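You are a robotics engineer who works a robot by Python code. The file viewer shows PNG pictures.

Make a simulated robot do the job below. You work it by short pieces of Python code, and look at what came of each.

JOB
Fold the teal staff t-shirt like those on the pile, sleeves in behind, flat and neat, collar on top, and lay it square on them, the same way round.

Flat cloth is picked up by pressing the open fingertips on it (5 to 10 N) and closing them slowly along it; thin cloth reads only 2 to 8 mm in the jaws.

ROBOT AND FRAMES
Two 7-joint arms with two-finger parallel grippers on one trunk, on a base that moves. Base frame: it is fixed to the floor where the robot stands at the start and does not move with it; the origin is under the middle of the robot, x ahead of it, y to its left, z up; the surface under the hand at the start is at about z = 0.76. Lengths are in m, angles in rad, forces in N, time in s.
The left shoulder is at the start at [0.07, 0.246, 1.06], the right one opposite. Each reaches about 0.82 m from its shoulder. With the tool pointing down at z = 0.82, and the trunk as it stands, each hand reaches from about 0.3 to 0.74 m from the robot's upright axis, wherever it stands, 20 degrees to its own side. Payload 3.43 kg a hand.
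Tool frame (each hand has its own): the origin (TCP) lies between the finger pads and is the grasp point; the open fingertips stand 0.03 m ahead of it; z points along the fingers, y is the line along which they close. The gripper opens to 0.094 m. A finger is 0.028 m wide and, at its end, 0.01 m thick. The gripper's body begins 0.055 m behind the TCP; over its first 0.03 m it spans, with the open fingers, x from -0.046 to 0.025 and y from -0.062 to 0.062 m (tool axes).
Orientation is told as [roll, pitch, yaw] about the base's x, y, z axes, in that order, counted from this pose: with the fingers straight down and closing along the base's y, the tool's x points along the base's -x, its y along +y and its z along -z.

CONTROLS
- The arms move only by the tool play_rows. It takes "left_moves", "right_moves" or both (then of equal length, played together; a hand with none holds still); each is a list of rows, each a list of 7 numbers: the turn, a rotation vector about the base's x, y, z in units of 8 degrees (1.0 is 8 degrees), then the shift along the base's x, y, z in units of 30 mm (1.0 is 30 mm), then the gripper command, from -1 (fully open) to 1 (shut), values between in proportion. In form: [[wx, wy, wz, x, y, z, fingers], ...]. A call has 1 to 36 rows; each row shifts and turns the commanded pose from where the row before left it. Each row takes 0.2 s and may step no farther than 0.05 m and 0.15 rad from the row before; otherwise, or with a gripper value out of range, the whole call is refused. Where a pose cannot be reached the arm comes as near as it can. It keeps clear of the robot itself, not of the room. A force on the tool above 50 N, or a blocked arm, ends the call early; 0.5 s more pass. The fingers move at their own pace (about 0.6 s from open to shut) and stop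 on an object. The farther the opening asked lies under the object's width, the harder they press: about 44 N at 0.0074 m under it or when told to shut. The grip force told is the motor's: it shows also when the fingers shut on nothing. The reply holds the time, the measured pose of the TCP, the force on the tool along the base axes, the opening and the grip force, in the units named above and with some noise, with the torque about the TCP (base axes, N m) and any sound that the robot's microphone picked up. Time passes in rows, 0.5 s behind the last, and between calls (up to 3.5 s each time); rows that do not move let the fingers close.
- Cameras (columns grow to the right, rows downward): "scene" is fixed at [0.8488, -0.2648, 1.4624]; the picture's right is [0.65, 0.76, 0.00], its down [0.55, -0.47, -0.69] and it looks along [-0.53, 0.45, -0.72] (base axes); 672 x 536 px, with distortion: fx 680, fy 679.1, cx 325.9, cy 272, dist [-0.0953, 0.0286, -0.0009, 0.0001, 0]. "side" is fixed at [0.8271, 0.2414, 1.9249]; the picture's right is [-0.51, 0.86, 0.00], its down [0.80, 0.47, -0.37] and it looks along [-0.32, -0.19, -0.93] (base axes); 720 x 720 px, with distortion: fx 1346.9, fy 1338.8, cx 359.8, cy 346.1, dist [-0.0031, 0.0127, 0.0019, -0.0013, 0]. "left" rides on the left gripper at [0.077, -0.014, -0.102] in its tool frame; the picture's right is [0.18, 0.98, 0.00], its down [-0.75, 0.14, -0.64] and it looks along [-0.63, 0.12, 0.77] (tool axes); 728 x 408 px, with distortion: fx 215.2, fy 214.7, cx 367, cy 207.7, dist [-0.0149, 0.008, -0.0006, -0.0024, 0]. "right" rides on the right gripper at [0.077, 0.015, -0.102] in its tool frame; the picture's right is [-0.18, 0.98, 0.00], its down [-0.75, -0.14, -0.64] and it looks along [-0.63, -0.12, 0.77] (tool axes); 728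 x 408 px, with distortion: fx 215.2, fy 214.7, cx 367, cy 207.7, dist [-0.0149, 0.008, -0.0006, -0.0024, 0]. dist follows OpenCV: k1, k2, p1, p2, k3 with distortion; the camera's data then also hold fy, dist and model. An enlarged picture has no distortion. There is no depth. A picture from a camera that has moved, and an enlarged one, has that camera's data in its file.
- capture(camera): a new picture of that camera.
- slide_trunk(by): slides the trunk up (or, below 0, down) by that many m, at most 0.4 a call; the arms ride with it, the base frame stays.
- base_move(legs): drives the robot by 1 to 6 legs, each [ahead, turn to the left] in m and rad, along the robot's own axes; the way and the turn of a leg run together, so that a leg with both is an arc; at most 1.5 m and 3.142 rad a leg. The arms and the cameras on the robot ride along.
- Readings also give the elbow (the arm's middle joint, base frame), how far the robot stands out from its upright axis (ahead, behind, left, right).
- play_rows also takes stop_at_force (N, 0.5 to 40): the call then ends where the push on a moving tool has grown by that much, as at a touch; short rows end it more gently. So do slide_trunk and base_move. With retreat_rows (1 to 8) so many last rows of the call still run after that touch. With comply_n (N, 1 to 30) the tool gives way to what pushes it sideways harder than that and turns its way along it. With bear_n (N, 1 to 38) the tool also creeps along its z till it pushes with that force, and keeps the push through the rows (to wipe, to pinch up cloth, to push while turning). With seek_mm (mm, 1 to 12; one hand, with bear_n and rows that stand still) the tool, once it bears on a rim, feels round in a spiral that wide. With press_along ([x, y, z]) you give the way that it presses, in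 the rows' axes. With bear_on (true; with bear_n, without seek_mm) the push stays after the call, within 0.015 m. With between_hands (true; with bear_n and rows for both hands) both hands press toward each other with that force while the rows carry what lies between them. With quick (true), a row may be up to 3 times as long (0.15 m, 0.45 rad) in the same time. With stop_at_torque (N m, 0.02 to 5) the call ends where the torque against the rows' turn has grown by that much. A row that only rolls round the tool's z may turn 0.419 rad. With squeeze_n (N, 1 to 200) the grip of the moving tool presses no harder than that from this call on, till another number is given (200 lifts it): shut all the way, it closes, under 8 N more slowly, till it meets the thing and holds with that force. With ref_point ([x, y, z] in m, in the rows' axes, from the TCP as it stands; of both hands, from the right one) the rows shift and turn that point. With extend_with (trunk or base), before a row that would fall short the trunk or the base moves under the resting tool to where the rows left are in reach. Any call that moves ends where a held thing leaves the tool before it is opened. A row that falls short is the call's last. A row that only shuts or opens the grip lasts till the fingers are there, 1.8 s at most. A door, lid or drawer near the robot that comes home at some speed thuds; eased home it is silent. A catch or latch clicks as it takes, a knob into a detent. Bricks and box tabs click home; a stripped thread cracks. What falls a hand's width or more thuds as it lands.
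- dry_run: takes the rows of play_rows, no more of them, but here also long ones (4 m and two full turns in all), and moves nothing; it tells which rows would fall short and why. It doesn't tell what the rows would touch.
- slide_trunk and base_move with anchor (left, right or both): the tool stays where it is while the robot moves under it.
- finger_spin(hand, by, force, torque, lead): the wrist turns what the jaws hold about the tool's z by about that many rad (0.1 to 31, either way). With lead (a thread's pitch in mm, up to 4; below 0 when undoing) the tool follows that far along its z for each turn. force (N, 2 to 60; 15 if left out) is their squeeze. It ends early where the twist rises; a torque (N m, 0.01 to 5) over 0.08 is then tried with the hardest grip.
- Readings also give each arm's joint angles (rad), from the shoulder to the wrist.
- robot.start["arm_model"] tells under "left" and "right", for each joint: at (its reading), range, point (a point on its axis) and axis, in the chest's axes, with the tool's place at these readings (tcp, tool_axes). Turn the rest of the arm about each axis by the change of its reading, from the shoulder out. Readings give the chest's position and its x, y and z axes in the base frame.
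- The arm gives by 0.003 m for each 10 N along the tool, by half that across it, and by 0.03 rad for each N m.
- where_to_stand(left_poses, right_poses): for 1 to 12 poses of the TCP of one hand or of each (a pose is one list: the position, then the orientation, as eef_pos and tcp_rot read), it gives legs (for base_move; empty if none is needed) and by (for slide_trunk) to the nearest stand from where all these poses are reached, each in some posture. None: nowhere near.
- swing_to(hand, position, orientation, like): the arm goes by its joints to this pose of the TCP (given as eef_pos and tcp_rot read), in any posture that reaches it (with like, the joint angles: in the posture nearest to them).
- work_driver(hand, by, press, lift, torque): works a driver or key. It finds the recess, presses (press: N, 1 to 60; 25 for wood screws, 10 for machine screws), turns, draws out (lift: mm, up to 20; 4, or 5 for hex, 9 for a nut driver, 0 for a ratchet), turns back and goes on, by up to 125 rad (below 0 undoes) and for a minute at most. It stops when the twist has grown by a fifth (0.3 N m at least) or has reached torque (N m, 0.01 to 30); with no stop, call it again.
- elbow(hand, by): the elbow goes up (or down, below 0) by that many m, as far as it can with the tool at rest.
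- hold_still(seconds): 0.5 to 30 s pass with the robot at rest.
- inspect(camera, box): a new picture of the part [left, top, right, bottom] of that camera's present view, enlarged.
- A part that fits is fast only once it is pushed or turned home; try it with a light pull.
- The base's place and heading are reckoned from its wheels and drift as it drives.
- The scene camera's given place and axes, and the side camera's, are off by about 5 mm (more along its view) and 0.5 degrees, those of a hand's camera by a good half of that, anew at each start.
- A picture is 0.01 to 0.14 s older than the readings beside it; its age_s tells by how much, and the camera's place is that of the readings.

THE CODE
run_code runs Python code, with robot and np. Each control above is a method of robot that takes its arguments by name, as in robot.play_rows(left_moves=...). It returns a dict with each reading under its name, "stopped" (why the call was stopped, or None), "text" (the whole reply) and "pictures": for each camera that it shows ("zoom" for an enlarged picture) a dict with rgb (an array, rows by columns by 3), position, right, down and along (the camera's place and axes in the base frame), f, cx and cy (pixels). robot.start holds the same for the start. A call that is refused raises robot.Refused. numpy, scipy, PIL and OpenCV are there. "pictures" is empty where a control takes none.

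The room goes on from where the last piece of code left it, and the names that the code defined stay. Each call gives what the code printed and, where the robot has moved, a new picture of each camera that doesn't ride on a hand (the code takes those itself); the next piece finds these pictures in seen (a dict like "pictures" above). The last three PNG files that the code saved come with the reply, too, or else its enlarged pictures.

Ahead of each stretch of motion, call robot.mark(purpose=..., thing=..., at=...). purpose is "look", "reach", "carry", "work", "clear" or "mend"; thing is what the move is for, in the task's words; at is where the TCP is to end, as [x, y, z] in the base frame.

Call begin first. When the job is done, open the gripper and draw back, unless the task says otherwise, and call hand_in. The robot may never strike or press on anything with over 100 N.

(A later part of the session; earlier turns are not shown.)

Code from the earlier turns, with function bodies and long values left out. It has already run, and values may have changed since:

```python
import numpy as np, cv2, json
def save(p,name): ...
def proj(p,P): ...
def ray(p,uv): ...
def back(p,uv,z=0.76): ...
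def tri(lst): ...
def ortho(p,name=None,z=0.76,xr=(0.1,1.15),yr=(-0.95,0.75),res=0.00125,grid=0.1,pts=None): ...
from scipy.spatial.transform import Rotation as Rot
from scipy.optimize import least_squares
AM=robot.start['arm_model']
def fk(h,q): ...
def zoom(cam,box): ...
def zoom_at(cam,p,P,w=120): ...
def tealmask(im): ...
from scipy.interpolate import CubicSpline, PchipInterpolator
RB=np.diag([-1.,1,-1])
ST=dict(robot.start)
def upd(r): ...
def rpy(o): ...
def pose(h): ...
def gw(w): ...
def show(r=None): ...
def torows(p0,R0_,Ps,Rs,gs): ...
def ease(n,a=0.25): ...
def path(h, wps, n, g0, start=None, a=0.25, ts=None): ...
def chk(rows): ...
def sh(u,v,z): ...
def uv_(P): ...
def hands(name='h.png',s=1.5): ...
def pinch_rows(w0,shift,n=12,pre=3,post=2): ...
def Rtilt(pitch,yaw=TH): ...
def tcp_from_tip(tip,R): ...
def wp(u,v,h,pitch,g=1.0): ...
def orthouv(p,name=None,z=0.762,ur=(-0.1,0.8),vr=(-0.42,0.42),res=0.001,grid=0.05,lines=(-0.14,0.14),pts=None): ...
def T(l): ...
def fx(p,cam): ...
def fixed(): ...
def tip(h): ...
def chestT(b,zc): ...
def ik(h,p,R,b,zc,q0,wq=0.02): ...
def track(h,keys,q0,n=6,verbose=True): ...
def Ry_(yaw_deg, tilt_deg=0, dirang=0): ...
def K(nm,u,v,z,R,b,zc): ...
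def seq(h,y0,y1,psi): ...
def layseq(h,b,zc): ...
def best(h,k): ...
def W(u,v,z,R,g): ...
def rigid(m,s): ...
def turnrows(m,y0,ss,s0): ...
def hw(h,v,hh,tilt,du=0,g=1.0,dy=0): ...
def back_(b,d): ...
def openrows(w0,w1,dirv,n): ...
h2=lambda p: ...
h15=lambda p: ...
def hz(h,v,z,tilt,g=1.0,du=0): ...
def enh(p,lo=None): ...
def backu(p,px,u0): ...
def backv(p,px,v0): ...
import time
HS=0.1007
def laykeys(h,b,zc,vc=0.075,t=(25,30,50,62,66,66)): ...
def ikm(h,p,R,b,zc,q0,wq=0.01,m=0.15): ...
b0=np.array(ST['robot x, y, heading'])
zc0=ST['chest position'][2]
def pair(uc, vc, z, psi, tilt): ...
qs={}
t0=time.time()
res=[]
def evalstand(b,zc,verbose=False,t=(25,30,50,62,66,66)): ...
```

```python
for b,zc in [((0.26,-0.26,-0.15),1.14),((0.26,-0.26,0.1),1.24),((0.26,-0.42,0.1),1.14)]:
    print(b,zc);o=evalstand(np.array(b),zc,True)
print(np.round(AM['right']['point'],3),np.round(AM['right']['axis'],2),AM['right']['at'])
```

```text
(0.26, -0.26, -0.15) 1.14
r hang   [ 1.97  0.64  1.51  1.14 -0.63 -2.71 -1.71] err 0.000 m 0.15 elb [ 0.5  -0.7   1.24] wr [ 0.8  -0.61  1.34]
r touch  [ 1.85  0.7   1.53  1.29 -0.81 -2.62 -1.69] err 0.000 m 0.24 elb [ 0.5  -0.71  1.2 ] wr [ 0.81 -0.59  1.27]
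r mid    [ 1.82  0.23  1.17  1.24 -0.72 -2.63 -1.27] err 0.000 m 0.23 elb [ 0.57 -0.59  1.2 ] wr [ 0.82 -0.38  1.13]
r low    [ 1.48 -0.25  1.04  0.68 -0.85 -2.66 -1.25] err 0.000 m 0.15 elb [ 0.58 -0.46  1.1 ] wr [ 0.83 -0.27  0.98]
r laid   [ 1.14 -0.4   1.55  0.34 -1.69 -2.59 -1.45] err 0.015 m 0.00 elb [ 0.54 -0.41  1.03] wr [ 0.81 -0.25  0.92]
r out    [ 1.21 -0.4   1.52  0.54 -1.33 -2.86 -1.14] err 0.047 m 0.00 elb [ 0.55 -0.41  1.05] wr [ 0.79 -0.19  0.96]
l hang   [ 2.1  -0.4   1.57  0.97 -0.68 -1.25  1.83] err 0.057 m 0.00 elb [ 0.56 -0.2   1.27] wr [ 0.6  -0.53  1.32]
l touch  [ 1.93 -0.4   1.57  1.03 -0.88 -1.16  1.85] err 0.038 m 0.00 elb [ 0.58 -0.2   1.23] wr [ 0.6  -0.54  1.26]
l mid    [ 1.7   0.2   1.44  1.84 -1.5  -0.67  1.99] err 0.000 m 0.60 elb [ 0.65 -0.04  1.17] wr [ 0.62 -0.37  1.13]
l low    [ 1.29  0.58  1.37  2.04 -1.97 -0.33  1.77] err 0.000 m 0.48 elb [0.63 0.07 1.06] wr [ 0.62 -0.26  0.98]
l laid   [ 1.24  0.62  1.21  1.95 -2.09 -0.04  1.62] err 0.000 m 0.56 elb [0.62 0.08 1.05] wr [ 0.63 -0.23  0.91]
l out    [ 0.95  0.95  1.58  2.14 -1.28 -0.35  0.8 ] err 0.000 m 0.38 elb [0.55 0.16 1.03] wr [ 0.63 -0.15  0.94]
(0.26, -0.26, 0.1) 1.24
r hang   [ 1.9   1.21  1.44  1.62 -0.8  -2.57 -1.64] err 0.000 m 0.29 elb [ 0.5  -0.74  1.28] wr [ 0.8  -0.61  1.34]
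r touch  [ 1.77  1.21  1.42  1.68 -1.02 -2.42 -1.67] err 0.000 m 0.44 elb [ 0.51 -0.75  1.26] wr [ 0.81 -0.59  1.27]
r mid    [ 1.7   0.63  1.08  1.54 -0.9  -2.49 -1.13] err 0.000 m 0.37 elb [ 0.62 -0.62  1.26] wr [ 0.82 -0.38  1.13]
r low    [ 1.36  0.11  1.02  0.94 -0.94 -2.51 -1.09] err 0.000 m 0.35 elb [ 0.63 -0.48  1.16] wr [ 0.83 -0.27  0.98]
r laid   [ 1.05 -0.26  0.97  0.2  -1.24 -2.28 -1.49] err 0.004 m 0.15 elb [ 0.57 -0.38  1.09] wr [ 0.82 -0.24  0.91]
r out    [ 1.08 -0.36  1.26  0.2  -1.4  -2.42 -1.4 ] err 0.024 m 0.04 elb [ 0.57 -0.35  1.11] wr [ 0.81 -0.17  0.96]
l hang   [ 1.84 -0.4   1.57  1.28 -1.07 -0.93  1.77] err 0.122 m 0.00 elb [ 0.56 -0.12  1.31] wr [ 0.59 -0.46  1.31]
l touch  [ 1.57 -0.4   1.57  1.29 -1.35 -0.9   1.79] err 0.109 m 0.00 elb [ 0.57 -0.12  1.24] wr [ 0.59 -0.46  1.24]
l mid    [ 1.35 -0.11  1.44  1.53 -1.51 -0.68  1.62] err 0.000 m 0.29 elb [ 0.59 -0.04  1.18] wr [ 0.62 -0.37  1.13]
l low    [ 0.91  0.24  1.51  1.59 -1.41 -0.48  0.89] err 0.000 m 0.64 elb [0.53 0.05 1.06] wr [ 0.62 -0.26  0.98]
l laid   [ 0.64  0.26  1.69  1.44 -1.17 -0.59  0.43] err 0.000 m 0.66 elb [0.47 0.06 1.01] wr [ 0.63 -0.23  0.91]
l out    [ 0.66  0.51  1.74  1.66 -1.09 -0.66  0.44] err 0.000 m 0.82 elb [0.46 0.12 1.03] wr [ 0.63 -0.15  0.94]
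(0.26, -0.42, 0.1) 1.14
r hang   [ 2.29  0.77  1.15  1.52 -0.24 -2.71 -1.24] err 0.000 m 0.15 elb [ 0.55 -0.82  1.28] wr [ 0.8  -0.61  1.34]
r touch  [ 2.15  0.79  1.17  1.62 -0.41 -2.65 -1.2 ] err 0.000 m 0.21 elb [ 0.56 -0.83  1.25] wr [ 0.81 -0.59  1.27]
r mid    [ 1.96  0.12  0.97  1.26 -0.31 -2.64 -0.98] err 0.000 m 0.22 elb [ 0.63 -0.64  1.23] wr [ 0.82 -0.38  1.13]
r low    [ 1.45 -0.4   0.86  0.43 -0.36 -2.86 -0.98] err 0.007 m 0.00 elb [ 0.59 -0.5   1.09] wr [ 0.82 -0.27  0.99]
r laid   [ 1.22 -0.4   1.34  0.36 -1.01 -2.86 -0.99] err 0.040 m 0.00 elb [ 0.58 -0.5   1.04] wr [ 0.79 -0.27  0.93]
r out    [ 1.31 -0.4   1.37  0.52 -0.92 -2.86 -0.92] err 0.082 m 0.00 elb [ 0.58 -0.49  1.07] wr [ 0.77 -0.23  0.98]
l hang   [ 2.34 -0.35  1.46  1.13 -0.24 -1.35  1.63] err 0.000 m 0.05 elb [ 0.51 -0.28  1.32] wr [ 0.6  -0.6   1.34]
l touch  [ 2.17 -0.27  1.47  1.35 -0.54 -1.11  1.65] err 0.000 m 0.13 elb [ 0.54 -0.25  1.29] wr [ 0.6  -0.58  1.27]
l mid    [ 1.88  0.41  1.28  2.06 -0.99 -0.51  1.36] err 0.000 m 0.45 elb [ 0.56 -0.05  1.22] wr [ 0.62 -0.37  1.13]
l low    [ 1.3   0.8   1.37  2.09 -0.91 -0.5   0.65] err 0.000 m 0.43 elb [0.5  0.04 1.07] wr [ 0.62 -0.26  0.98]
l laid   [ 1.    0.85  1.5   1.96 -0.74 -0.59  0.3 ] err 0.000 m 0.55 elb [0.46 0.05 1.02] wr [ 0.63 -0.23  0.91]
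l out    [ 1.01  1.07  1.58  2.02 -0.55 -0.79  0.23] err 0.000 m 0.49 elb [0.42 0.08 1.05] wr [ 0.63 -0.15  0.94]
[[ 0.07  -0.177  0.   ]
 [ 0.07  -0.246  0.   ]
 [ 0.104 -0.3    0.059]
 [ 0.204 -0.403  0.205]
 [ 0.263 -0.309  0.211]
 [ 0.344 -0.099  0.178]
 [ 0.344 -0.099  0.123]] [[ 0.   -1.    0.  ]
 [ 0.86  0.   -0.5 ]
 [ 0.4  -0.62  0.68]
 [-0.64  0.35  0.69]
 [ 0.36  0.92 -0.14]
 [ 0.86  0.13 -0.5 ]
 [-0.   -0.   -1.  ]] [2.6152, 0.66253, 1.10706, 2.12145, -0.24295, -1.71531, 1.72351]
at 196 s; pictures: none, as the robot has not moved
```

```python
def laykeys(h,b,zc,vc=0.075,t=(45,50,55,60,63,63)):
    s=1 if h=='left' else -1;yw=0 if h=='left' else 180;v=vc-s*HS
    return [K(n,u,v,z,Ry_(yw,tt,-90),b,zc) for (n,u,z),tt in zip([('hang',-0.42,1.14),('touch',-0.42,1.08),('mid',-0.29,0.99),('low',-0.20,0.88),('laid',-0.176,0.822),('out',-0.125,0.84)],t)]
def ev2(b,zc,t):
    o={}
    for h,idx in [('left',[0,1]),('right',[0,2,3,4,5])]:
        q=qs[h].copy();we=0;wm=9;ks=laykeys(h,b,zc,t=t)
        for i in idx:
            k=ks[i];q,e,er,pp,m=ikm(h,k[1],k[2],b,zc,q,m=0.1);we=max(we,e+0.1*er);wm=min(wm,m)
        o[h]=(we,wm)
    return o
t0=time.time();res=[]
for x in [0.26,0.30]:
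  for y in [-0.38,-0.32,-0.26,-0.20]:
    for hd in [-0.2,-0.1,0,0.1,0.2]:
      for zc in [1.08,1.16]:
        o=ev2(np.array([x,y,hd]),zc,(55,55,56,58,60,60));res.append((x,y,hd,zc,*o['left'],*o['right']))
res=np.array(res);o_=np.argsort(res[:,4]+res[:,6]-0.01*np.minimum(res[:,5],res[:,7]))
print(np.round(res[o_[:20]],3),time.time()-t0)
```

```text
[[ 3.00e-01 -3.80e-01  2.00e-01  1.08e+00  0.00e+00  1.70e-01  0.00e+00
   9.30e-02]
 [ 3.00e-01 -3.20e-01  1.00e-01  1.08e+00  0.00e+00  8.10e-02  0.00e+00
   9.80e-02]
 [ 3.00e-01 -2.60e-01 -1.00e-01  1.08e+00  0.00e+00  7.00e-02  0.00e+00
   9.10e-02]
 [ 2.60e-01 -3.20e-01  1.00e-01  1.08e+00  0.00e+00  6.50e-02  0.00e+00
   9.40e-02]
 [ 3.00e-01 -3.20e-01  1.00e-01  1.16e+00  0.00e+00  5.80e-02  0.00e+00
   9.80e-02]
 [ 3.00e-01 -3.80e-01  2.00e-01  1.16e+00  0.00e+00  1.25e-01  0.00e+00
   5.90e-02]
 [ 3.00e-01 -2.60e-01 -1.00e-01  1.16e+00  0.00e+00  6.20e-02  0.00e+00
   5.40e-02]
 [ 3.00e-01 -3.20e-01  0.00e+00  1.08e+00  0.00e+00  1.37e-01  0.00e+00
   1.30e-02]
 [ 3.00e-01 -3.20e-01  2.00e-01  1.08e+00  0.00e+00  2.00e-03  0.00e+00
   9.70e-02]
 [ 3.00e-01 -2.00e-01 -2.00e-01  1.16e+00  0.00e+00  0.00e+00  0.00e+00
   9.50e-02]
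 [ 3.00e-01 -2.60e-01  0.00e+00  1.16e+00  0.00e+00  0.00e+00  0.00e+00
   9.80e-02]
 [ 2.60e-01 -3.80e-01  2.00e-01  1.08e+00  0.00e+00  1.37e-01  1.00e-03
   0.00e+00]
 [ 3.00e-01 -3.20e-01  2.00e-01  1.16e+00  2.00e-03  0.00e+00  0.00e+00
   9.80e-02]
 [ 2.60e-01 -2.60e-01  0.00e+00  1.16e+00  3.00e-03  0.00e+00  0.00e+00
   7.00e-02]
 [ 3.00e-01 -2.60e-01  0.00e+00  1.08e+00  3.00e-03  0.00e+00  0.00e+00
   9.70e-02]
 [ 2.60e-01 -2.60e-01 -1.00e-01  1.08e+00  0.00e+00  6.50e-02  3.00e-03
   0.00e+00]
 [ 3.00e-01 -3.20e-01  0.00e+00  1.16e+00  0.00e+00  9.80e-02  4.00e-03
   0.00e+00]
 [ 3.00e-01 -2.00e-01 -2.00e-01  1.08e+00  5.00e-03  0.00e+00  0.00e+00
   9.70e-02]
 [ 2.60e-01 -3.20e-01  1.00e-01  1.16e+00  0.00e+00  7.30e-02  5.00e-03
   0.00e+00]
 [ 2.60e-01 -3.20e-01  2.00e-01  1.16e+00  6.00e-03  0.00e+00  0.00e+00
   9.80e-02]] 14.783211708068848
at 196 s; pictures: none, as the robot has not moved
```

```python
np.set_printoptions(suppress=True,linewidth=160)
def pairrows(keys,n,a=0.25,g=1.0,ts=None,start=None):
    # keys: list of (uc,vc,z,psi,tilt), first = present; both hands keep their spacing
    A=np.array(keys,float)
    if ts is None:
        d=np.linalg.norm(np.diff(A[:,:3],axis=0),axis=1)+np.abs(np.diff(A[:,3]))*0.003+np.abs(np.diff(A[:,4]))*0.002+1e-5;ts=np.r_[0,np.cumsum(d)]/d.sum()
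    s=np.clip(ease(n,a),0,1);B=PchipInterpolator(ts,A)(s);out={}
    for h in ['left','right']:
        p0,R0=pose(h) if start is None else start[h]
        pp=[pair(*b)[h] for b in B]
        out[h]=torows(p0,R0,[x[0] for x in pp],[x[1] for x in pp],[g]*n)
    return out
kk=[(0.1868,-0.349,0.7684,0,78),(0.1868,-0.338,0.87,0,58),(0.1868,-0.30,1.02,0,24),(0.1868,-0.285,1.12,0,0)]
lf=pairrows(kk,19)
print(chk(lf['left']),chk(lf['right']))
d=robot.dry_run(left_moves=lf['left'],right_moves=lf['right']);print(d['text'])
```

```text
(np.float64(0.028), np.float64(0.1)) (np.float64(0.028), np.float64(0.1))
every row is in reach
at 200 s; pictures: scene, side
```

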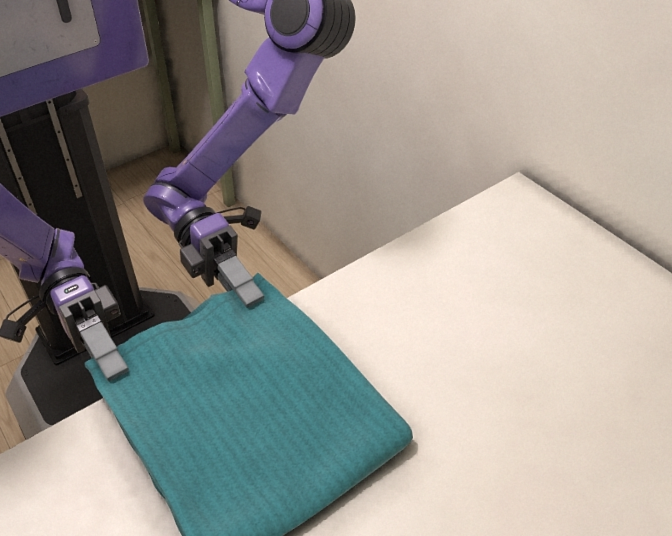

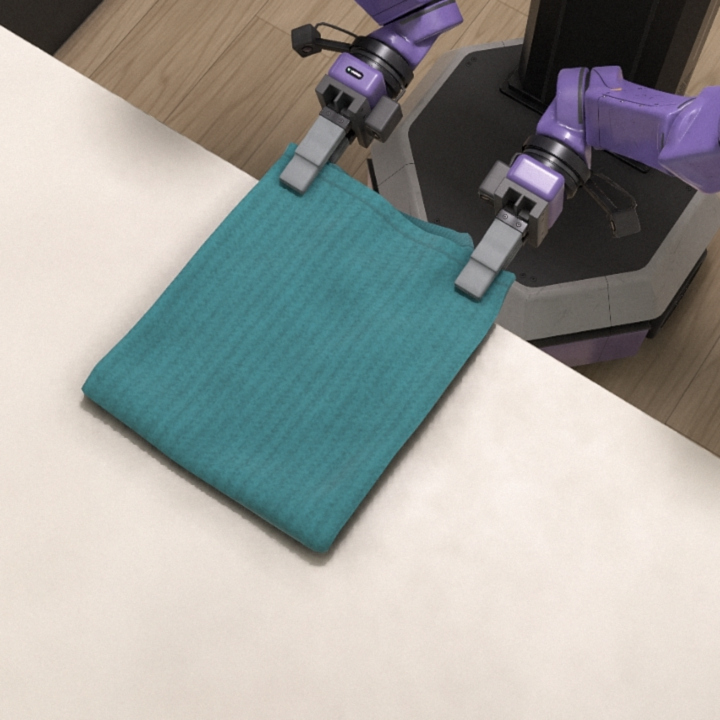

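```python
print(np.round(uv_(tip('left')),4),np.round(tip('left')[2],4))
assert tip('left')[2]<0.78
robot.mark(purpose='carry',thing='folded teal staff t-shirt',at=[float(x) for x in pair(*kk[-1])['right'][0]])
r=upd(robot.play_rows(left_moves=lf['left'],right_moves=lf['right']))
show()
pl,pr=hands()
```

```text
[ 0.2875 -0.3495] 0.7685
t 204.5 stopped None base [-0.1596, -0.0259, -0.067] chest z 1.1233 out [0.59, 0.27, 0.4, 0.37]
left [0.3848, 0.0534, 1.1491] [0.002, 0.003, -1.635] F [0.2, -1.0, 0.3] w 0.0092 44.0 elb [0.133, 0.275, 1.319] q [2.4, 0.342, 0.958, 1.314, -0.159, -1.906, -0.236]
right [0.3722, -0.1479, 1.1496] [-0.005, 0.0, 1.51] F [0.4, 0.0, -0.9] w 0.0116 42.7 elb [0.092, -0.336, 1.328] q [2.426, 0.237, 0.901, 1.264, -0.089, -1.857, -0.271]
at 205 s; pictures: scene, side, h.png
```

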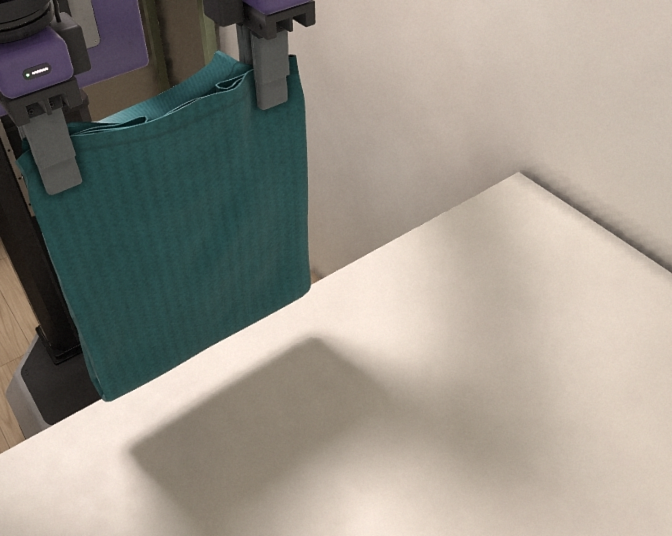

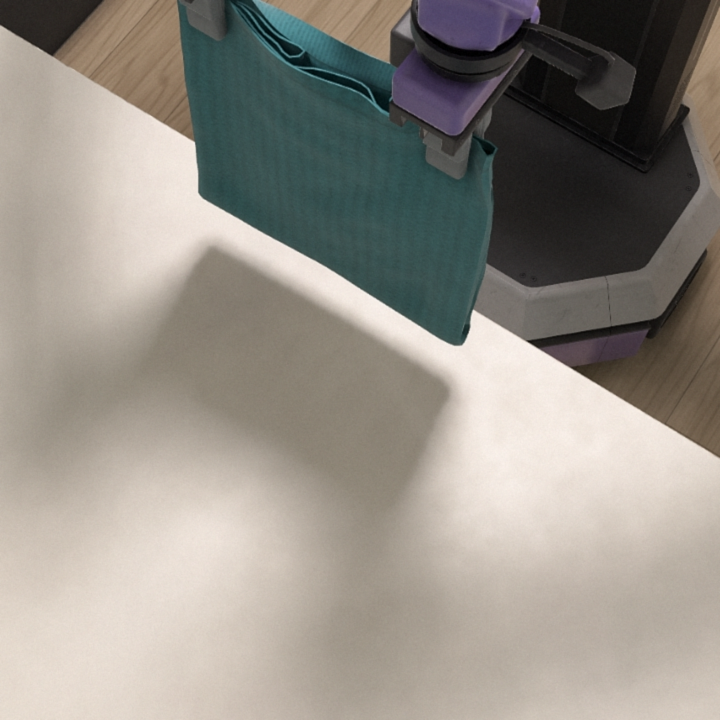

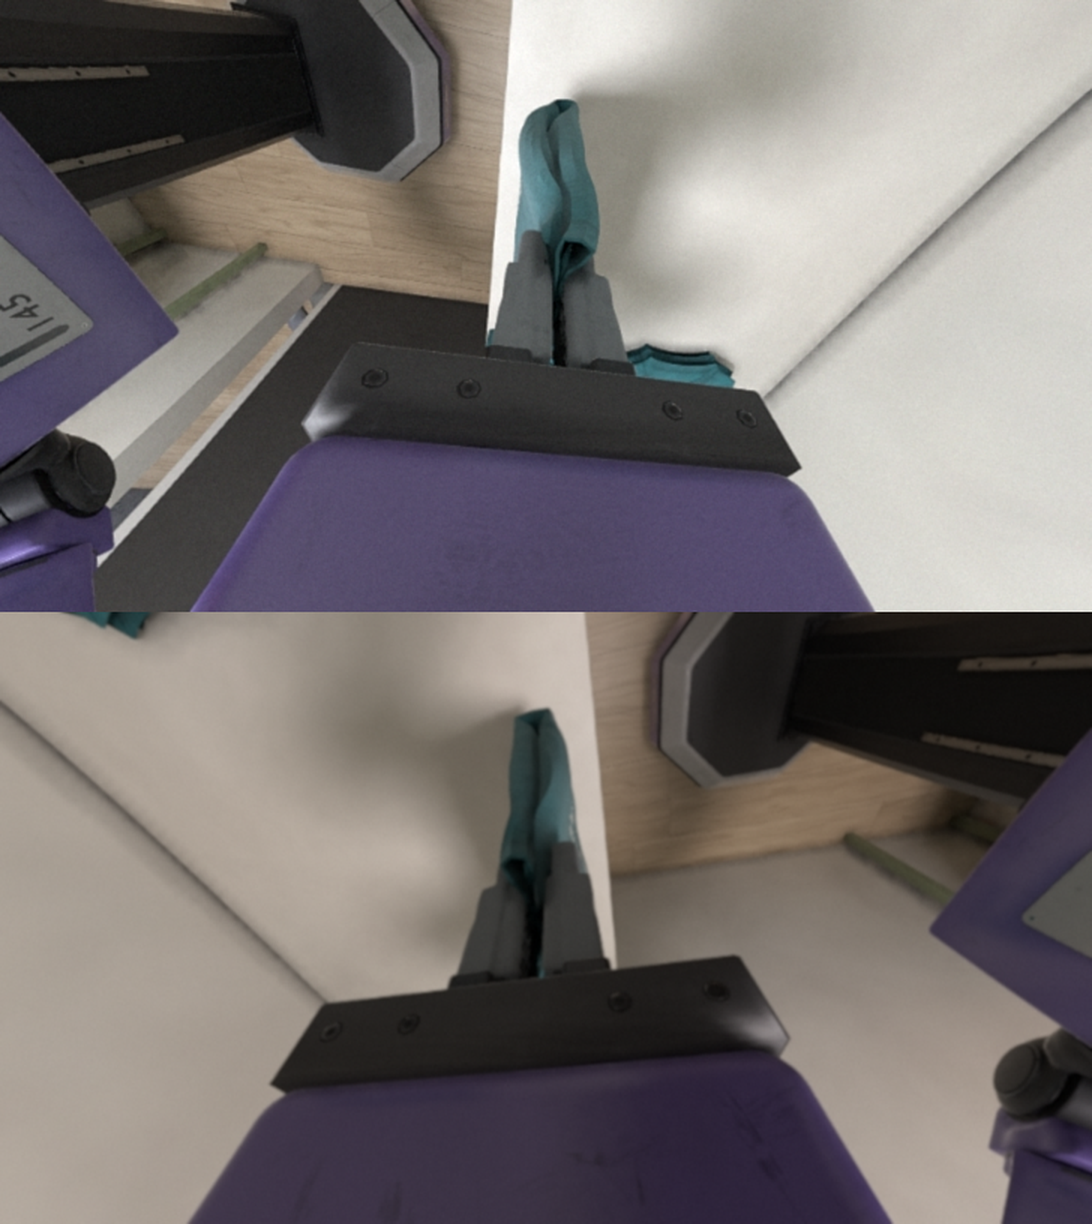

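```python
show()
a=robot.inspect(camera='scene',box=[0,0,340,270]);b=robot.inspect(camera='side',box=[160,0,520,360])
```

```text
t 204.5 stopped None base [-0.1596, -0.0259, -0.067] chest z 1.1233 out [0.59, 0.27, 0.4, 0.37]
left [0.3848, 0.0534, 1.1491] [0.002, 0.003, -1.635] F [0.2, -1.0, 0.3] w 0.0092 44.0 elb [0.133, 0.275, 1.319] q [2.4, 0.342, 0.958, 1.314, -0.159, -1.906, -0.236]
right [0.3722, -0.1479, 1.1496] [-0.005, 0.0, 1.51] F [0.4, 0.0, -0.9] w 0.0116 42.7 elb [0.092, -0.336, 1.328] q [2.426, 0.237, 0.901, 1.264, -0.089, -1.857, -0.271]
at 206 s; pictures: 320_zoom.png, 321_zoom.png
```

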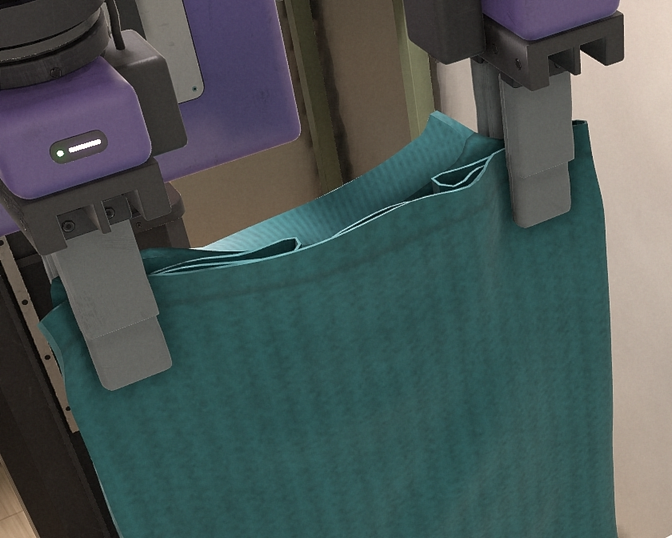

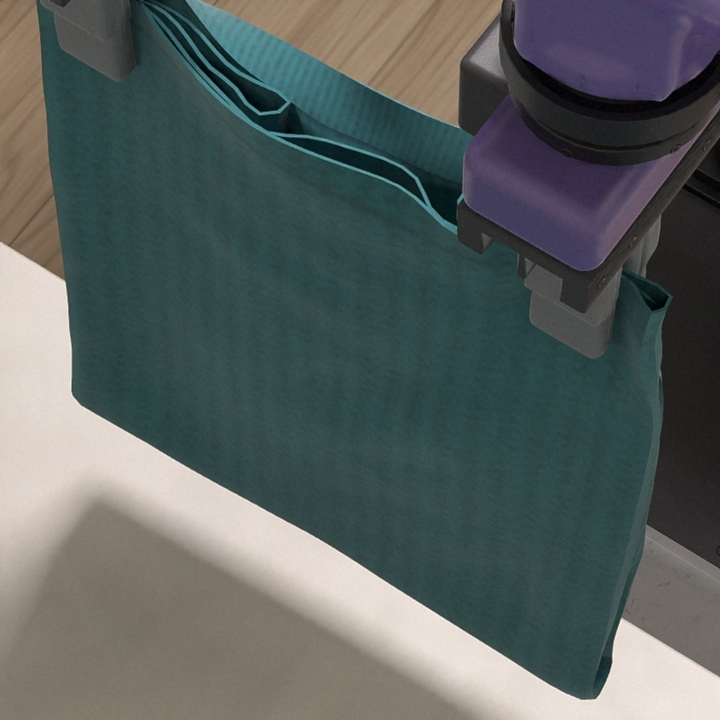

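```python
sc,sd=fixed()
for nm,a_,b_ in [('bottom right',(106,400),(200,195)),('bottom left',(310,291),(460,344)),('hem left',(297,55),(495,148))]:
    X,e=tri([(sc,a_),(sd,b_)]);print(nm,uv_(X),round(X[2],4),np.round(e,4))
print('tips',uv_(tip('left')),uv_(tip('right')),tip('left')[2])
kk2=[(0.1868,-0.285,1.12,0,0),(0.13,-0.33,1.135,45,-25),(0.02,-0.385,1.15,84,-50)]
tn=pairrows(kk2,18,ts=[0,0.5,1])
print(chk(tn['left']),chk(tn['right']))
for h in ['left','right']:
    keys=[('k%d'%i,*pair(*a)[h],b0,zc0) for i,a in enumerate(kk2)]
    qs[h]=track(h,keys,ST[h+'_joint angles'])[-1][0]
d=robot.dry_run(left_moves=tn['left'],right_moves=tn['right']);print(d['text'])
```

```text
bottom right (0.0483, -0.2628) 0.8541 [0.0019 0.0019]
bottom left (0.3199, -0.2728) 0.8409 [0.0019 0.0019]
hem left (0.3161, -0.2811) 1.1579 [0.0034 0.0034]
tips (0.2881, -0.2848) (0.0863, -0.2847) 1.1191001949996087
(np.float64(0.028), np.float64(0.135)) (np.float64(0.009), np.float64(0.135))
l k0         [ 2.4   0.34  0.96  1.31 -0.15 -1.91 -0.23] err 0.000 elb [0.13 0.27 1.32] wr [0.38 0.05 1.34]
l k1         [ 2.57  0.33  0.86  1.53  0.35 -1.77  0.5 ] err 0.000 elb [0.1  0.28 1.35] wr [0.33 0.04 1.33]
l k2         [ 2.74  0.3   0.97  1.96  0.46 -0.7   0.65] err 0.000 elb [0.06 0.27 1.38] wr [ 0.2  -0.02  1.29]
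r k0         [ 2.42  0.23  0.9   1.25 -0.08 -1.87 -0.27] err 0.000 elb [ 0.09 -0.33  1.33] wr [ 0.37 -0.15  1.34]
r k1         [ 2.19 -0.33  0.01  0.45  1.25 -2.86 -0.84] err 0.008 elb [ 0.14 -0.2   1.26] wr [ 0.46 -0.12  1.33]
r k2         [ 2.51 -0.38  0.25  1.03  0.23 -2.31 -1.82] err 0.006 elb [ 0.08 -0.17  1.32] wr [ 0.4  -0.06  1.29]
left hand would fall short: row 16, 17 (row 16: the arm would meet the other arm; short by 0.006 m and 0.017 rad; another posture of the arm reaches the last pose; with extend_with the robot looks for a place from which the rows are in reach)
right hand would fall short: row 9, 10, 11, 12, 13, 14, 15 (row 9: joint 6 at its end (1 is at the shoulder); short by 0.003 m and 0.07 rad; another posture of the arm reaches the last pose; with extend_with the robot looks for a place from which the rows are in reach)
at 206 s; pictures: scene, side
```

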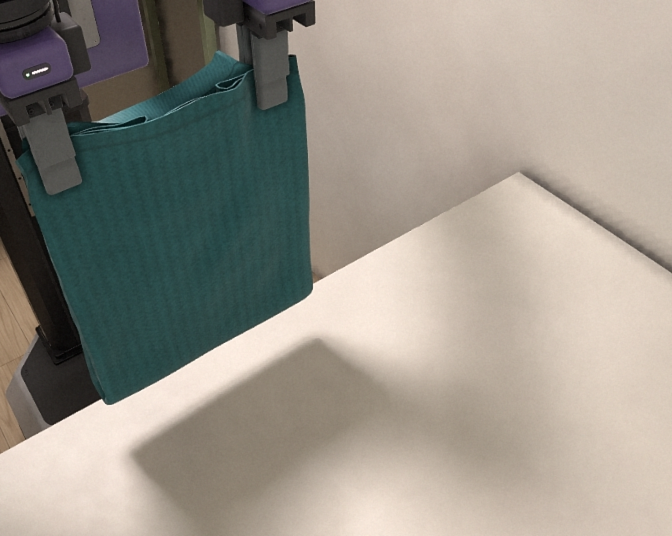

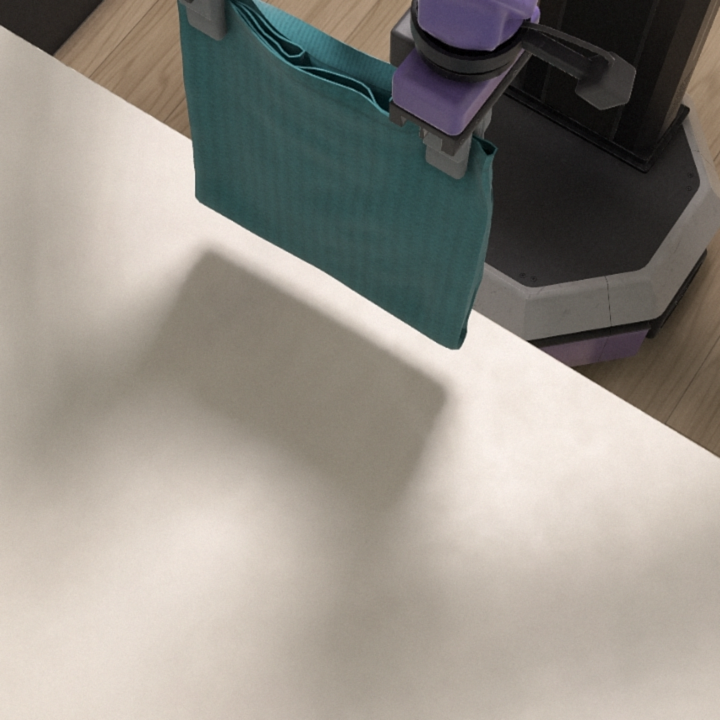

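```python
def tostand(k,b,bn):
    # key (uc,vc,z,psi,tilt) meant at stand b -> the same pose relative to the base, at stand bn
    P=sh(k[0],k[1],0)[:2]-np.array(b[:2]);a=bn[2]-b[2]
    Q=np.array([[np.cos(a),-np.sin(a)],[np.sin(a),np.cos(a)]])@P+np.array(bn[:2])
    u,v=uv_(Q);return (u,v,k[2],k[3]+np.degrees(a),k[4])
def keyrows(keys,sub):
    out={}
    B=[]
    for a,b,n in zip(keys[:-1],keys[1:],sub):
        B+= [np.array(a)+(np.array(b)-np.array(a))*(i+1)/n for i in range(n)]
    for h in ['left','right']:
        p0,R0=pose(h);pp=[pair(*b)[h] for b in B]
        out[h]=torows(p0,R0,[x[0] for x in pp],[x[1] for x in pp],[1.0]*len(B))
    return out
now=(0.1868,-0.285,1.12,0,0)
LAY=[(-0.42,0.075,1.13,90,-50),(-0.42,0.075,1.07,90,-52),(-0.29,0.075,0.98,90,-56),(-0.20,0.075,0.88,90,-58),(-0.176,0.075,0.822,90,-60),(-0.125,0.075,0.84,90,-60)]
for b in [(0.30,-0.32,0.1),(0.30,-0.38,0.2),(0.30,-0.26,-0.1),(0.30,-0.30,0.0)]:
    L=[tostand(k,b,b0) for k in LAY]
    ks=[now,(0.07,-0.34,1.13,40,-5),(-0.08,-0.39,1.13,80,-30)]+L
    rr=keyrows(ks,[4,4,4,2,4,4,2,2])
    d=robot.dry_run(left_moves=rr['left'],right_moves=rr['right']);print(b,np.round(L[0],3),d['text'],'\n')
```

```text
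(0.3, -0.32, 0.1) [ -0.221  -0.463   1.13   80.432 -50.   ] every row is in reach 

(0.3, -0.38, 0.2) [ -0.196  -0.492   1.13   74.702 -50.   ] every row is in reach 

(0.3, -0.26, -0.1) [ -0.201  -0.386   1.13   91.891 -50.   ] every row is in reach 

(0.3, -0.3, 0.0) [ -0.203  -0.425   1.13   86.161 -50.   ] every row is in reach
at 206 s; pictures: scene, side
```

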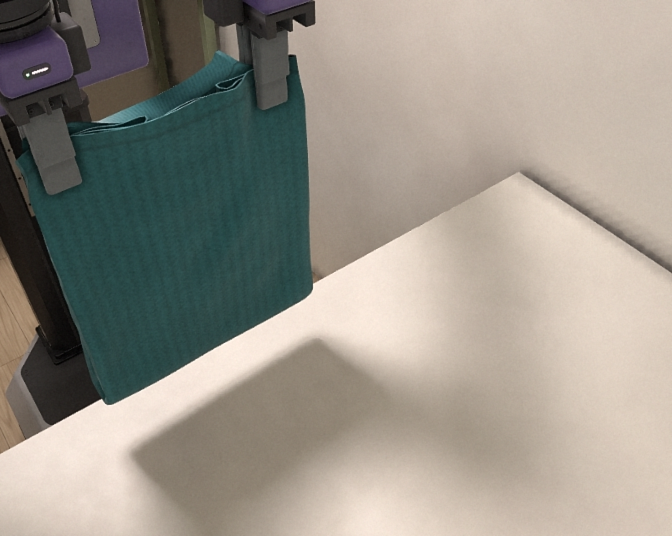

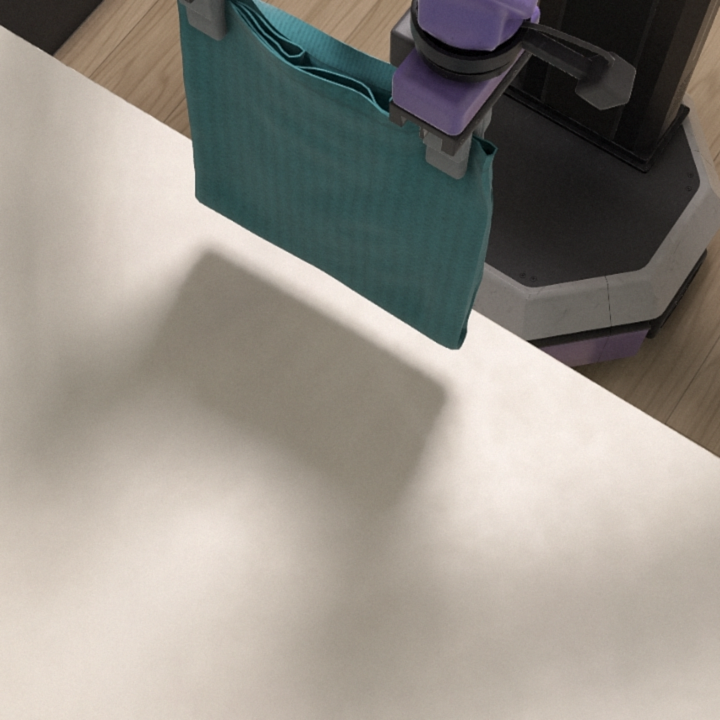

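```python
LAY=[(-0.45,0.075,1.12,90,-48),(-0.44,0.075,1.07,90,-52),(-0.29,0.075,0.98,90,-58),(-0.20,0.075,0.88,90,-62),(-0.176,0.075,0.822,90,-66),(-0.115,0.075,0.84,90,-66)]
bt=(0.30,-0.31,0.03)
car=tostand((-0.28,0.085,1.14,90,-25),bt,b0);print(np.round(car,3))
mid=(0.085,-0.335,1.13,42,-6)
for b in [bt,(0.28,-0.31,0.03),(0.30,-0.29,0.03),(0.30,-0.33,0.03),(0.30,-0.31,0.08),(0.30,-0.31,-0.03),(0.315,-0.33,0.08)]:
    L=[tostand(k,b,b0) for k in LAY]
    rr=keyrows([now,mid,car]+L,[5,5,4,2,4,4,2,2])
    d=robot.dry_run(left_moves=rr['left'],right_moves=rr['right']);print(b,d['text'][:420],'\n')
def drive(b,legs,n=10):
    b=np.array(b,float);out=[b.copy()]
    for L,a in legs:
        for i in range(n):
            h=b[2]+a/n/2;b=b+np.array([L/n*np.cos(h),L/n*np.sin(h),a/n]);out.append(b.copy())
    return np.array(out)
s=least_squares(lambda x:drive(b0,[(0.06,x[0]),(x[1],x[2])])[-1]-np.array(bt),[-0.9,0.5,1.0]);print(s.x,s.cost)
```

```text
[ -0.066  -0.413   1.14   84.442 -25.   ]
(0.3, -0.31, 0.03) left hand would fall short: row 14, 15 (row 14: the arm would meet the robot's body; short by 0.031 m and 0.07 rad; another posture of the arm reaches the last pose; with extend_with the robot looks for a place from which the rows are in reach)
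right hand would fall short: row 28 (row 28: joint 2, 6 at its end (1 is at the shoulder); short by 0.01 m and 0.0 rad; no clear posture reaches the last pose from here; it do 

(0.28, -0.31, 0.03) left hand would fall short: row 14, 15 (row 14: the arm would meet the robot's body; short by 0.031 m and 0.07 rad; another posture of the arm reaches the last pose; with extend_with the robot looks for a place from which the rows are in reach)
right hand would fall short: row 28 (row 28: the arm would meet the robot's body; short by 0.032 m and 0.0 rad; no clear posture reaches the last pose from here; it does with  

(0.3, -0.29, 0.03) left hand would fall short: row 13, 14, 15, 16 (row 13: the arm would meet the robot's body; short by 0.023 m and 0.052 rad; another posture of the arm reaches the last pose; with extend_with the robot looks for a place from which the rows are in reach) 

(0.3, -0.33, 0.03) right hand would fall short: row 28 (row 28: joint 2, 6 at its end (1 is at the shoulder); short by 0.033 m and 0.0 rad; no clear posture reaches the last pose from here; it does with the base 0.1 m ahead and 0.0 to the left; it does with the tool turned by [0.524, -0.087, 0.0] rad about the base axes; with extend_with the robot looks for a place from which the rows are in reach) 

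(0.3, -0.31, 0.08) left hand would fall short: row 13, 14, 15, 16 (row 13: the arm would meet the robot's body; short by 0.011 m and 0.017 rad; another posture of the arm reaches the last pose; with extend_with the robot looks for a place from which the rows are in reach) 

(0.3, -0.31, -0.03) right hand would fall short: row 27, 28 (row 27: joint 2 at its end (1 is at the shoulder); short by 0.009 m and 0.0 rad; no clear posture reaches the last pose from here; it does with the base 0.1 m ahead and 0.0 to the left; it does with the tool turned by [0.524, -0.052, 0.0] rad about the base axes; with extend_with the robot looks for a place from which the rows are in reach) 

(0.315, -0.33, 0.08) left hand would fall short: row 14 (row 14: the arm would meet the robot's body; short by 0.021 m and 0.052 rad; another posture of the arm reaches the last pose; with extend_with the robot looks for a place from which the rows are in reach)
right hand would fall short: row 28 (row 28: joint 2, 6 at its end (1 is at the shoulder); short by 0.005 m and 0.0 rad; the last pose is in reach with the trunk moved by -0.05 m 

[-1.06003617  0.51087718  1.15703617] 2.2540028235794096e-25
at 206 s; pictures: scene, side
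```

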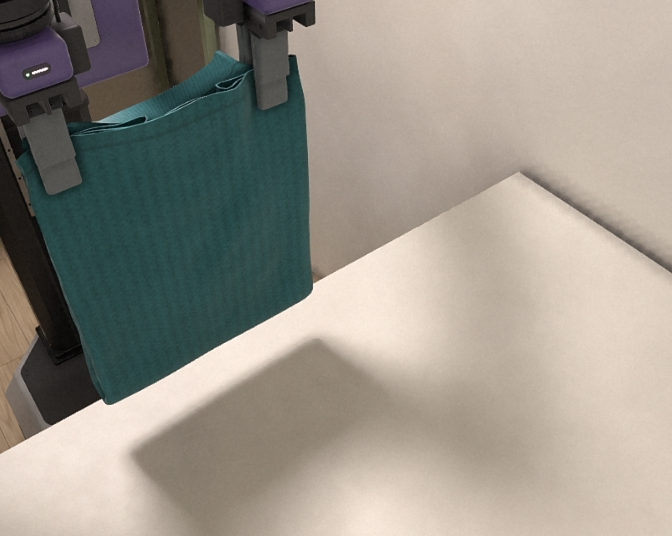

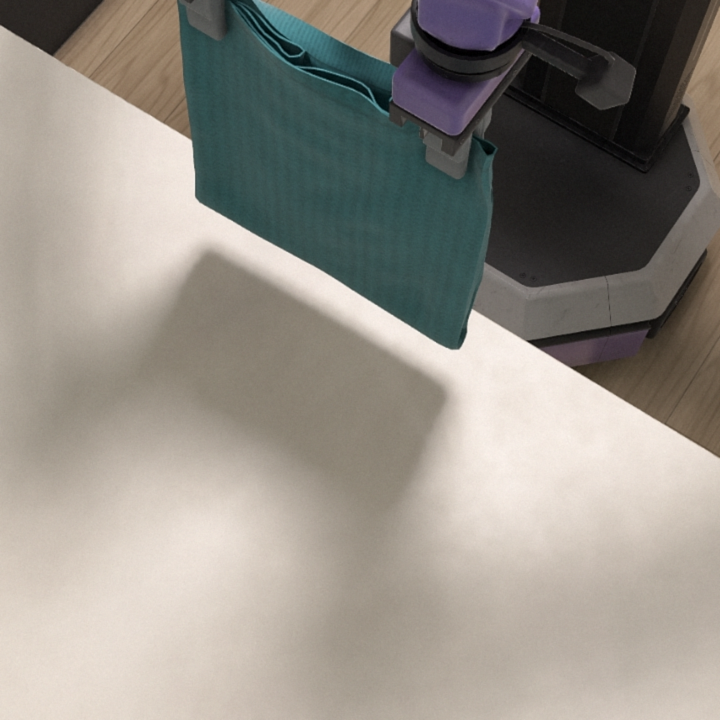

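```python
import re
LAY=[(-0.445,0.075,1.11,90,-56),(-0.435,0.075,1.07,90,-57),(-0.29,0.075,0.98,90,-60),(-0.20,0.075,0.88,90,-62),(-0.176,0.075,0.822,90,-64),(-0.125,0.075,0.84,90,-62)]
def short(t):
    if 'every row' in t: return 'OK'
    return ' | '.join('%s %s (%s; %s)'%(m[0][0],m[1],m[2][:22],m[3]) for m in re.findall(r'(left|right) hand would fall short: row ([\d, ]+) \(row \d+: ([^;]*);\s*short by ([\d.]+)',t)) or t[:200]
t0=time.time()
for dz in [0,0.05,0.09]:
  for b in [(0.30,-0.30,0.0),(0.30,-0.33,0.08),(0.30,-0.36,0.16),(0.30,-0.39,0.24),(0.30,-0.27,-0.07),(0.30,-0.24,-0.14)]:
    L=[tostand((k[0],k[1],k[2]+dz,k[3],k[4]),b,b0) for k in LAY]
    rr=keyrows([now,mid,car]+L,[5,5,4,2,4,4,2,2])
    d=robot.dry_run(left_moves=rr['left'],right_moves=rr['right']);print(dz,b,short(d['text']))
print(time.time()-t0)
```

```text
0 (0.3, -0.3, 0.0) OK
0 (0.3, -0.33, 0.08) OK
0 (0.3, -0.36, 0.16) OK
0 (0.3, -0.39, 0.24) OK
0 (0.3, -0.27, -0.07) OK
0 (0.3, -0.24, -0.14) l 14 (the arm would meet the; 0.01)
0.05 (0.3, -0.3, 0.0) OK
0.05 (0.3, -0.33, 0.08) OK
0.05 (0.3, -0.36, 0.16) OK
0.05 (0.3, -0.39, 0.24) OK
0.05 (0.3, -0.27, -0.07) l 14 (the arm would meet the; 0.01)
0.05 (0.3, -0.24, -0.14) l 14 (the arm would meet the; 0.042)
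0.09 (0.3, -0.3, 0.0) l 14 (the arm would meet the; 0.019)
0.09 (0.3, -0.33, 0.08) OK
0.09 (0.3, -0.36, 0.16) OK
0.09 (0.3, -0.39, 0.24) OK
0.09 (0.3, -0.27, -0.07) l 13, 14, 15, 16 (the arm would meet the; 0.008) | r 15 (the arm would meet the; 0.01)
0.09 (0.3, -0.24, -0.14) l 13, 14, 15, 16 (the arm would meet the; 0.032) | r 16 (the arm would meet the; 0.012)
7.474272012710571
at 206 s; pictures: scene, side
```

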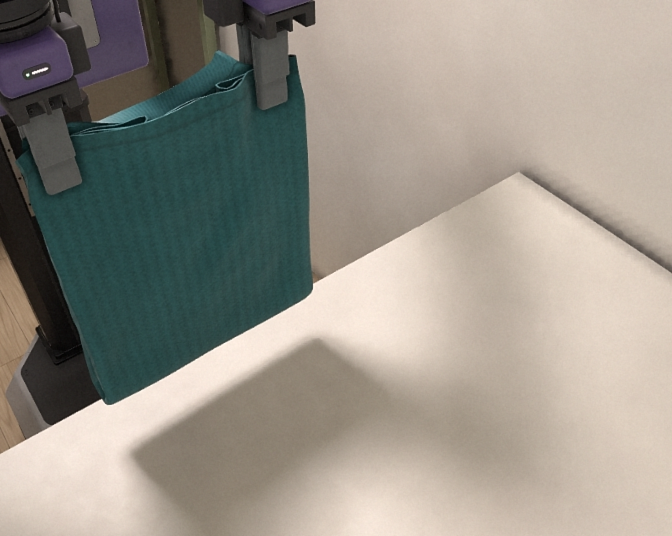

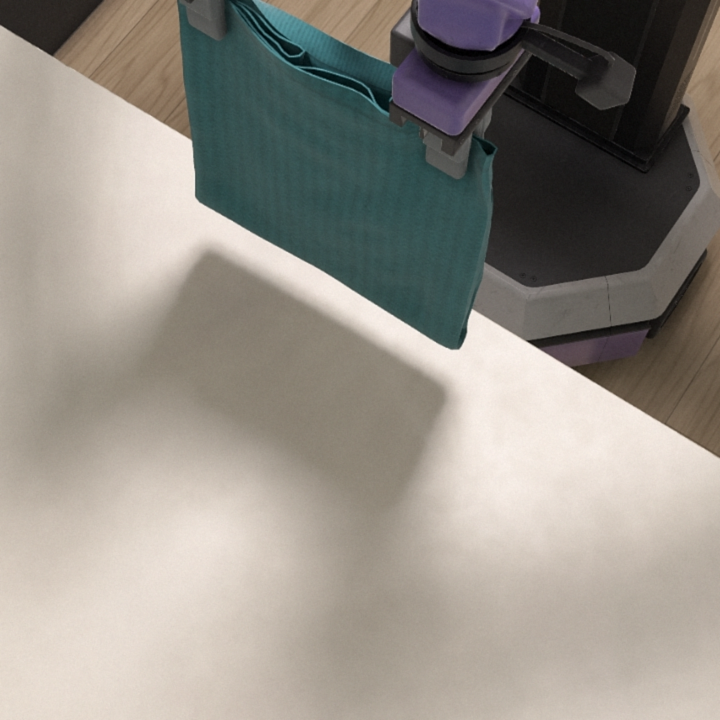

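```python
bt=(0.297,-0.33,0.08)
car=tostand((-0.265,0.085,1.14,90,-22),bt,b0);print(np.round(car,3))
tn=pairrows([now,mid,car],18,ts=[0,0.5,1]);print(chk(tn['left']),chk(tn['right']))
print(robot.dry_run(left_moves=tn['left'],right_moves=tn['right'])['text'])
pts=[]
for h in ['left','right']:
    keys=[('k%d'%i,*pair(*a)[h],b0,zc0) for i,a in enumerate([now,mid,car])]
    q,pp=track(h,keys,ST[h+'_joint angles'])[-1];p,R=pair(*car)[h]
    pts+=[pp[3],pp[5],p]
c=sh(car[0],car[1],1);pr_=pair(*car)['right'][0];pl_=pair(*car)['left'][0];e=(pr_-pl_)/0.2014
pts+=[pr_+e*0.11,c+e*0.14+np.array([0,-0.03,0])]
rel=(np.array(pts)[:,:2]-b0[:2])@np.array([[np.cos(b0[2]),-np.sin(b0[2])],[np.sin(b0[2]),np.cos(b0[2])]]);print(np.round(rel,3))
col=np.array([[-0.06,0.1],[-0.06,-0.1]])
for last in [0,0.2,0.35,0.5]:
    s=least_squares(lambda x:drive(b0,[(0.0,x[0]),(x[1],x[2]),(0,last)])[-1]-np.array(bt),[-0.9,0.5,1.0]);legs=[(0.0,s.x[0]),(s.x[1],s.x[2]),(0,last)]
    D=drive(b0,legs,20);ymin=9;xmax=0;cv=-9
    for b in D:
        M=np.array([[np.cos(b[2]),-np.sin(b[2])],[np.sin(b[2]),np.cos(b[2])]]);Wp=rel@M.T+b[:2]
        if Wp[:,1].min()<ymin:ymin=Wp[:,1].min();at=Wp[Wp[:,1].argmin()]
        xmax=max(xmax,Wp[:,0].max());cv=max(cv,max(uv_(x)[1] for x in col@M.T+b[:2]))
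    print(last,np.round(legs,3).tolist(),'ymin',np.round(at,3),'xmax %.3f'%xmax,'column gap %.3f'%(-0.341-cv))
```

```text
[ -0.052  -0.419   1.14   81.578 -22.   ]
(np.float64(0.034), np.float64(0.111)) (np.float64(0.014), np.float64(0.111))
every row is in reach
l k0         [ 2.4   0.34  0.96  1.31 -0.15 -1.91 -0.23] err 0.000 elb [0.13 0.27 1.32] wr [0.38 0.05 1.34]
l k1         [ 2.66  0.12  0.91  1.51  0.17 -1.7   0.57] err 0.000 elb [0.08 0.22 1.37] wr [ 0.28 -0.05  1.35]
l k2         [ 2.86 -0.2   1.06  1.48  0.44 -1.24  1.2 ] err 0.000 elb [0.01 0.13 1.39] wr [ 0.15 -0.18  1.34]
r k0         [ 2.42  0.23  0.9   1.25 -0.08 -1.87 -0.27] err 0.000 elb [ 0.09 -0.33  1.33] wr [ 0.37 -0.15  1.34]
r k1         [ 2.29  0.35  1.03  1.12 -0.09 -2.21 -0.9 ] err 0.000 elb [ 0.11 -0.37  1.3 ] wr [ 0.4  -0.21  1.35]
r k2         [ 2.37  0.54  1.09  1.46 -0.15 -2.53 -1.27] err 0.000 elb [ 0.08 -0.42  1.3 ] wr [ 0.35 -0.22  1.34]
[[ 0.161  0.165]
 [ 0.317 -0.129]
 [ 0.307 -0.2  ]
 [ 0.262 -0.373]
 [ 0.517 -0.158]
 [ 0.507 -0.228]
 [ 0.616 -0.244]
 [ 0.546 -0.275]]
0 [[0.0, -1.188], [0.591, 1.335], [0.0, 0.0]] ymin [ 0.27  -0.811] xmax 0.930 column gap 0.053
0.2 [[0.0, -0.988], [0.569, 0.935], [0.0, 0.2]] ymin [ 0.36  -0.777] xmax 0.930 column gap 0.053
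0.35 [[0.0, -0.838], [0.558, 0.635], [0.0, 0.35]] ymin [ 0.543 -0.763] xmax 0.930 column gap 0.046
0.5 [[0.0, -0.688], [0.551, 0.335], [0.0, 0.5]] ymin [ 0.76  -0.804] xmax 0.930 column gap 0.029
at 206 s; pictures: scene, side
```

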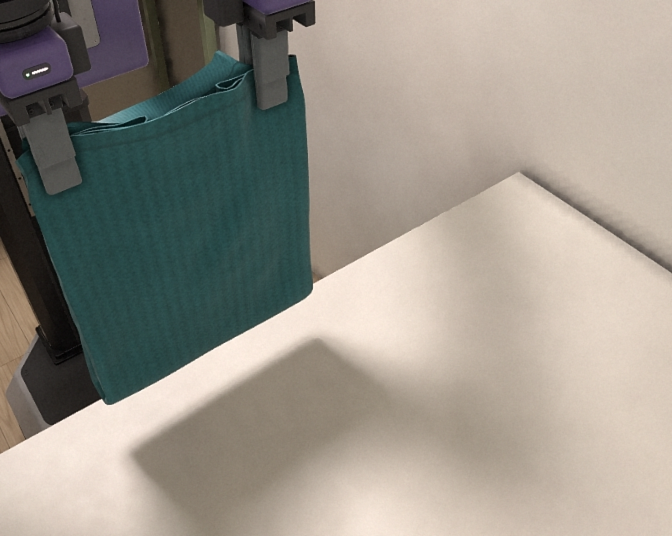

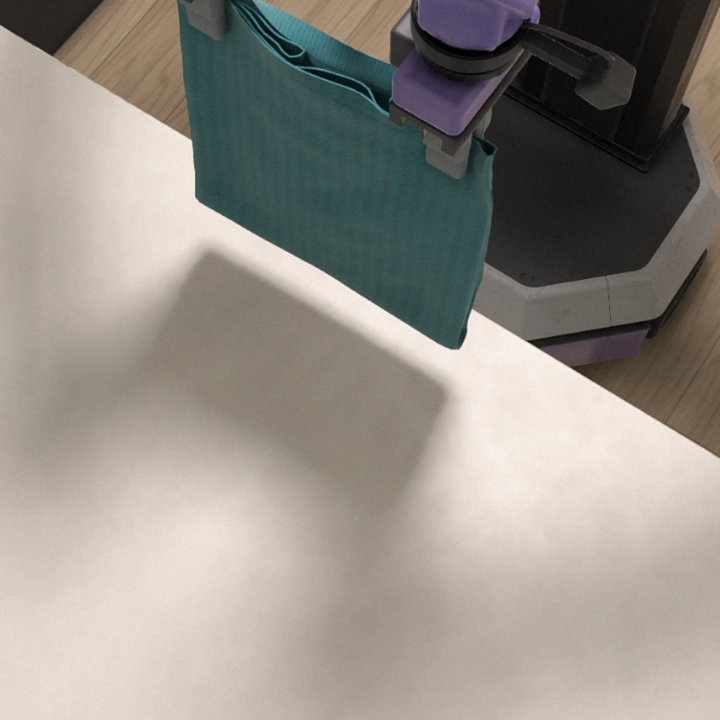

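```python
assert abs(uv_(tip('left'))[0]-0.288)<0.005
robot.mark(purpose='carry',thing='folded teal staff t-shirt',at=[float(x) for x in pair(*car)['right'][0]])
r=upd(robot.play_rows(left_moves=tn['left'],right_moves=tn['right']))
show();print(np.linalg.norm(tip('left')-tip('right')))
pl,pr=hands()
```

```text
t 210.0 stopped None base [-0.1596, -0.0259, -0.067] chest z 1.1227 out [0.61, 0.27, 0.31, 0.45]
left [0.1336, -0.2467, 1.1682] [-0.386, 0.0, -0.213] F [1.2, 0.0, 0.5] w 0.0092 43.9 elb [0.054, 0.144, 1.375] q [2.698, -0.119, 1.206, 1.482, 0.162, -1.244, 1.381]
right [0.3304, -0.2882, 1.1678] [0.386, 0.002, 2.925] F [0.3, -0.7, -1.0] w 0.0112 41.7 elb [0.075, -0.413, 1.306] q [2.396, 0.529, 1.051, 1.456, -0.155, -2.496, -1.304]
0.20114344810271126
at 211 s; pictures: scene, side, h.png
```

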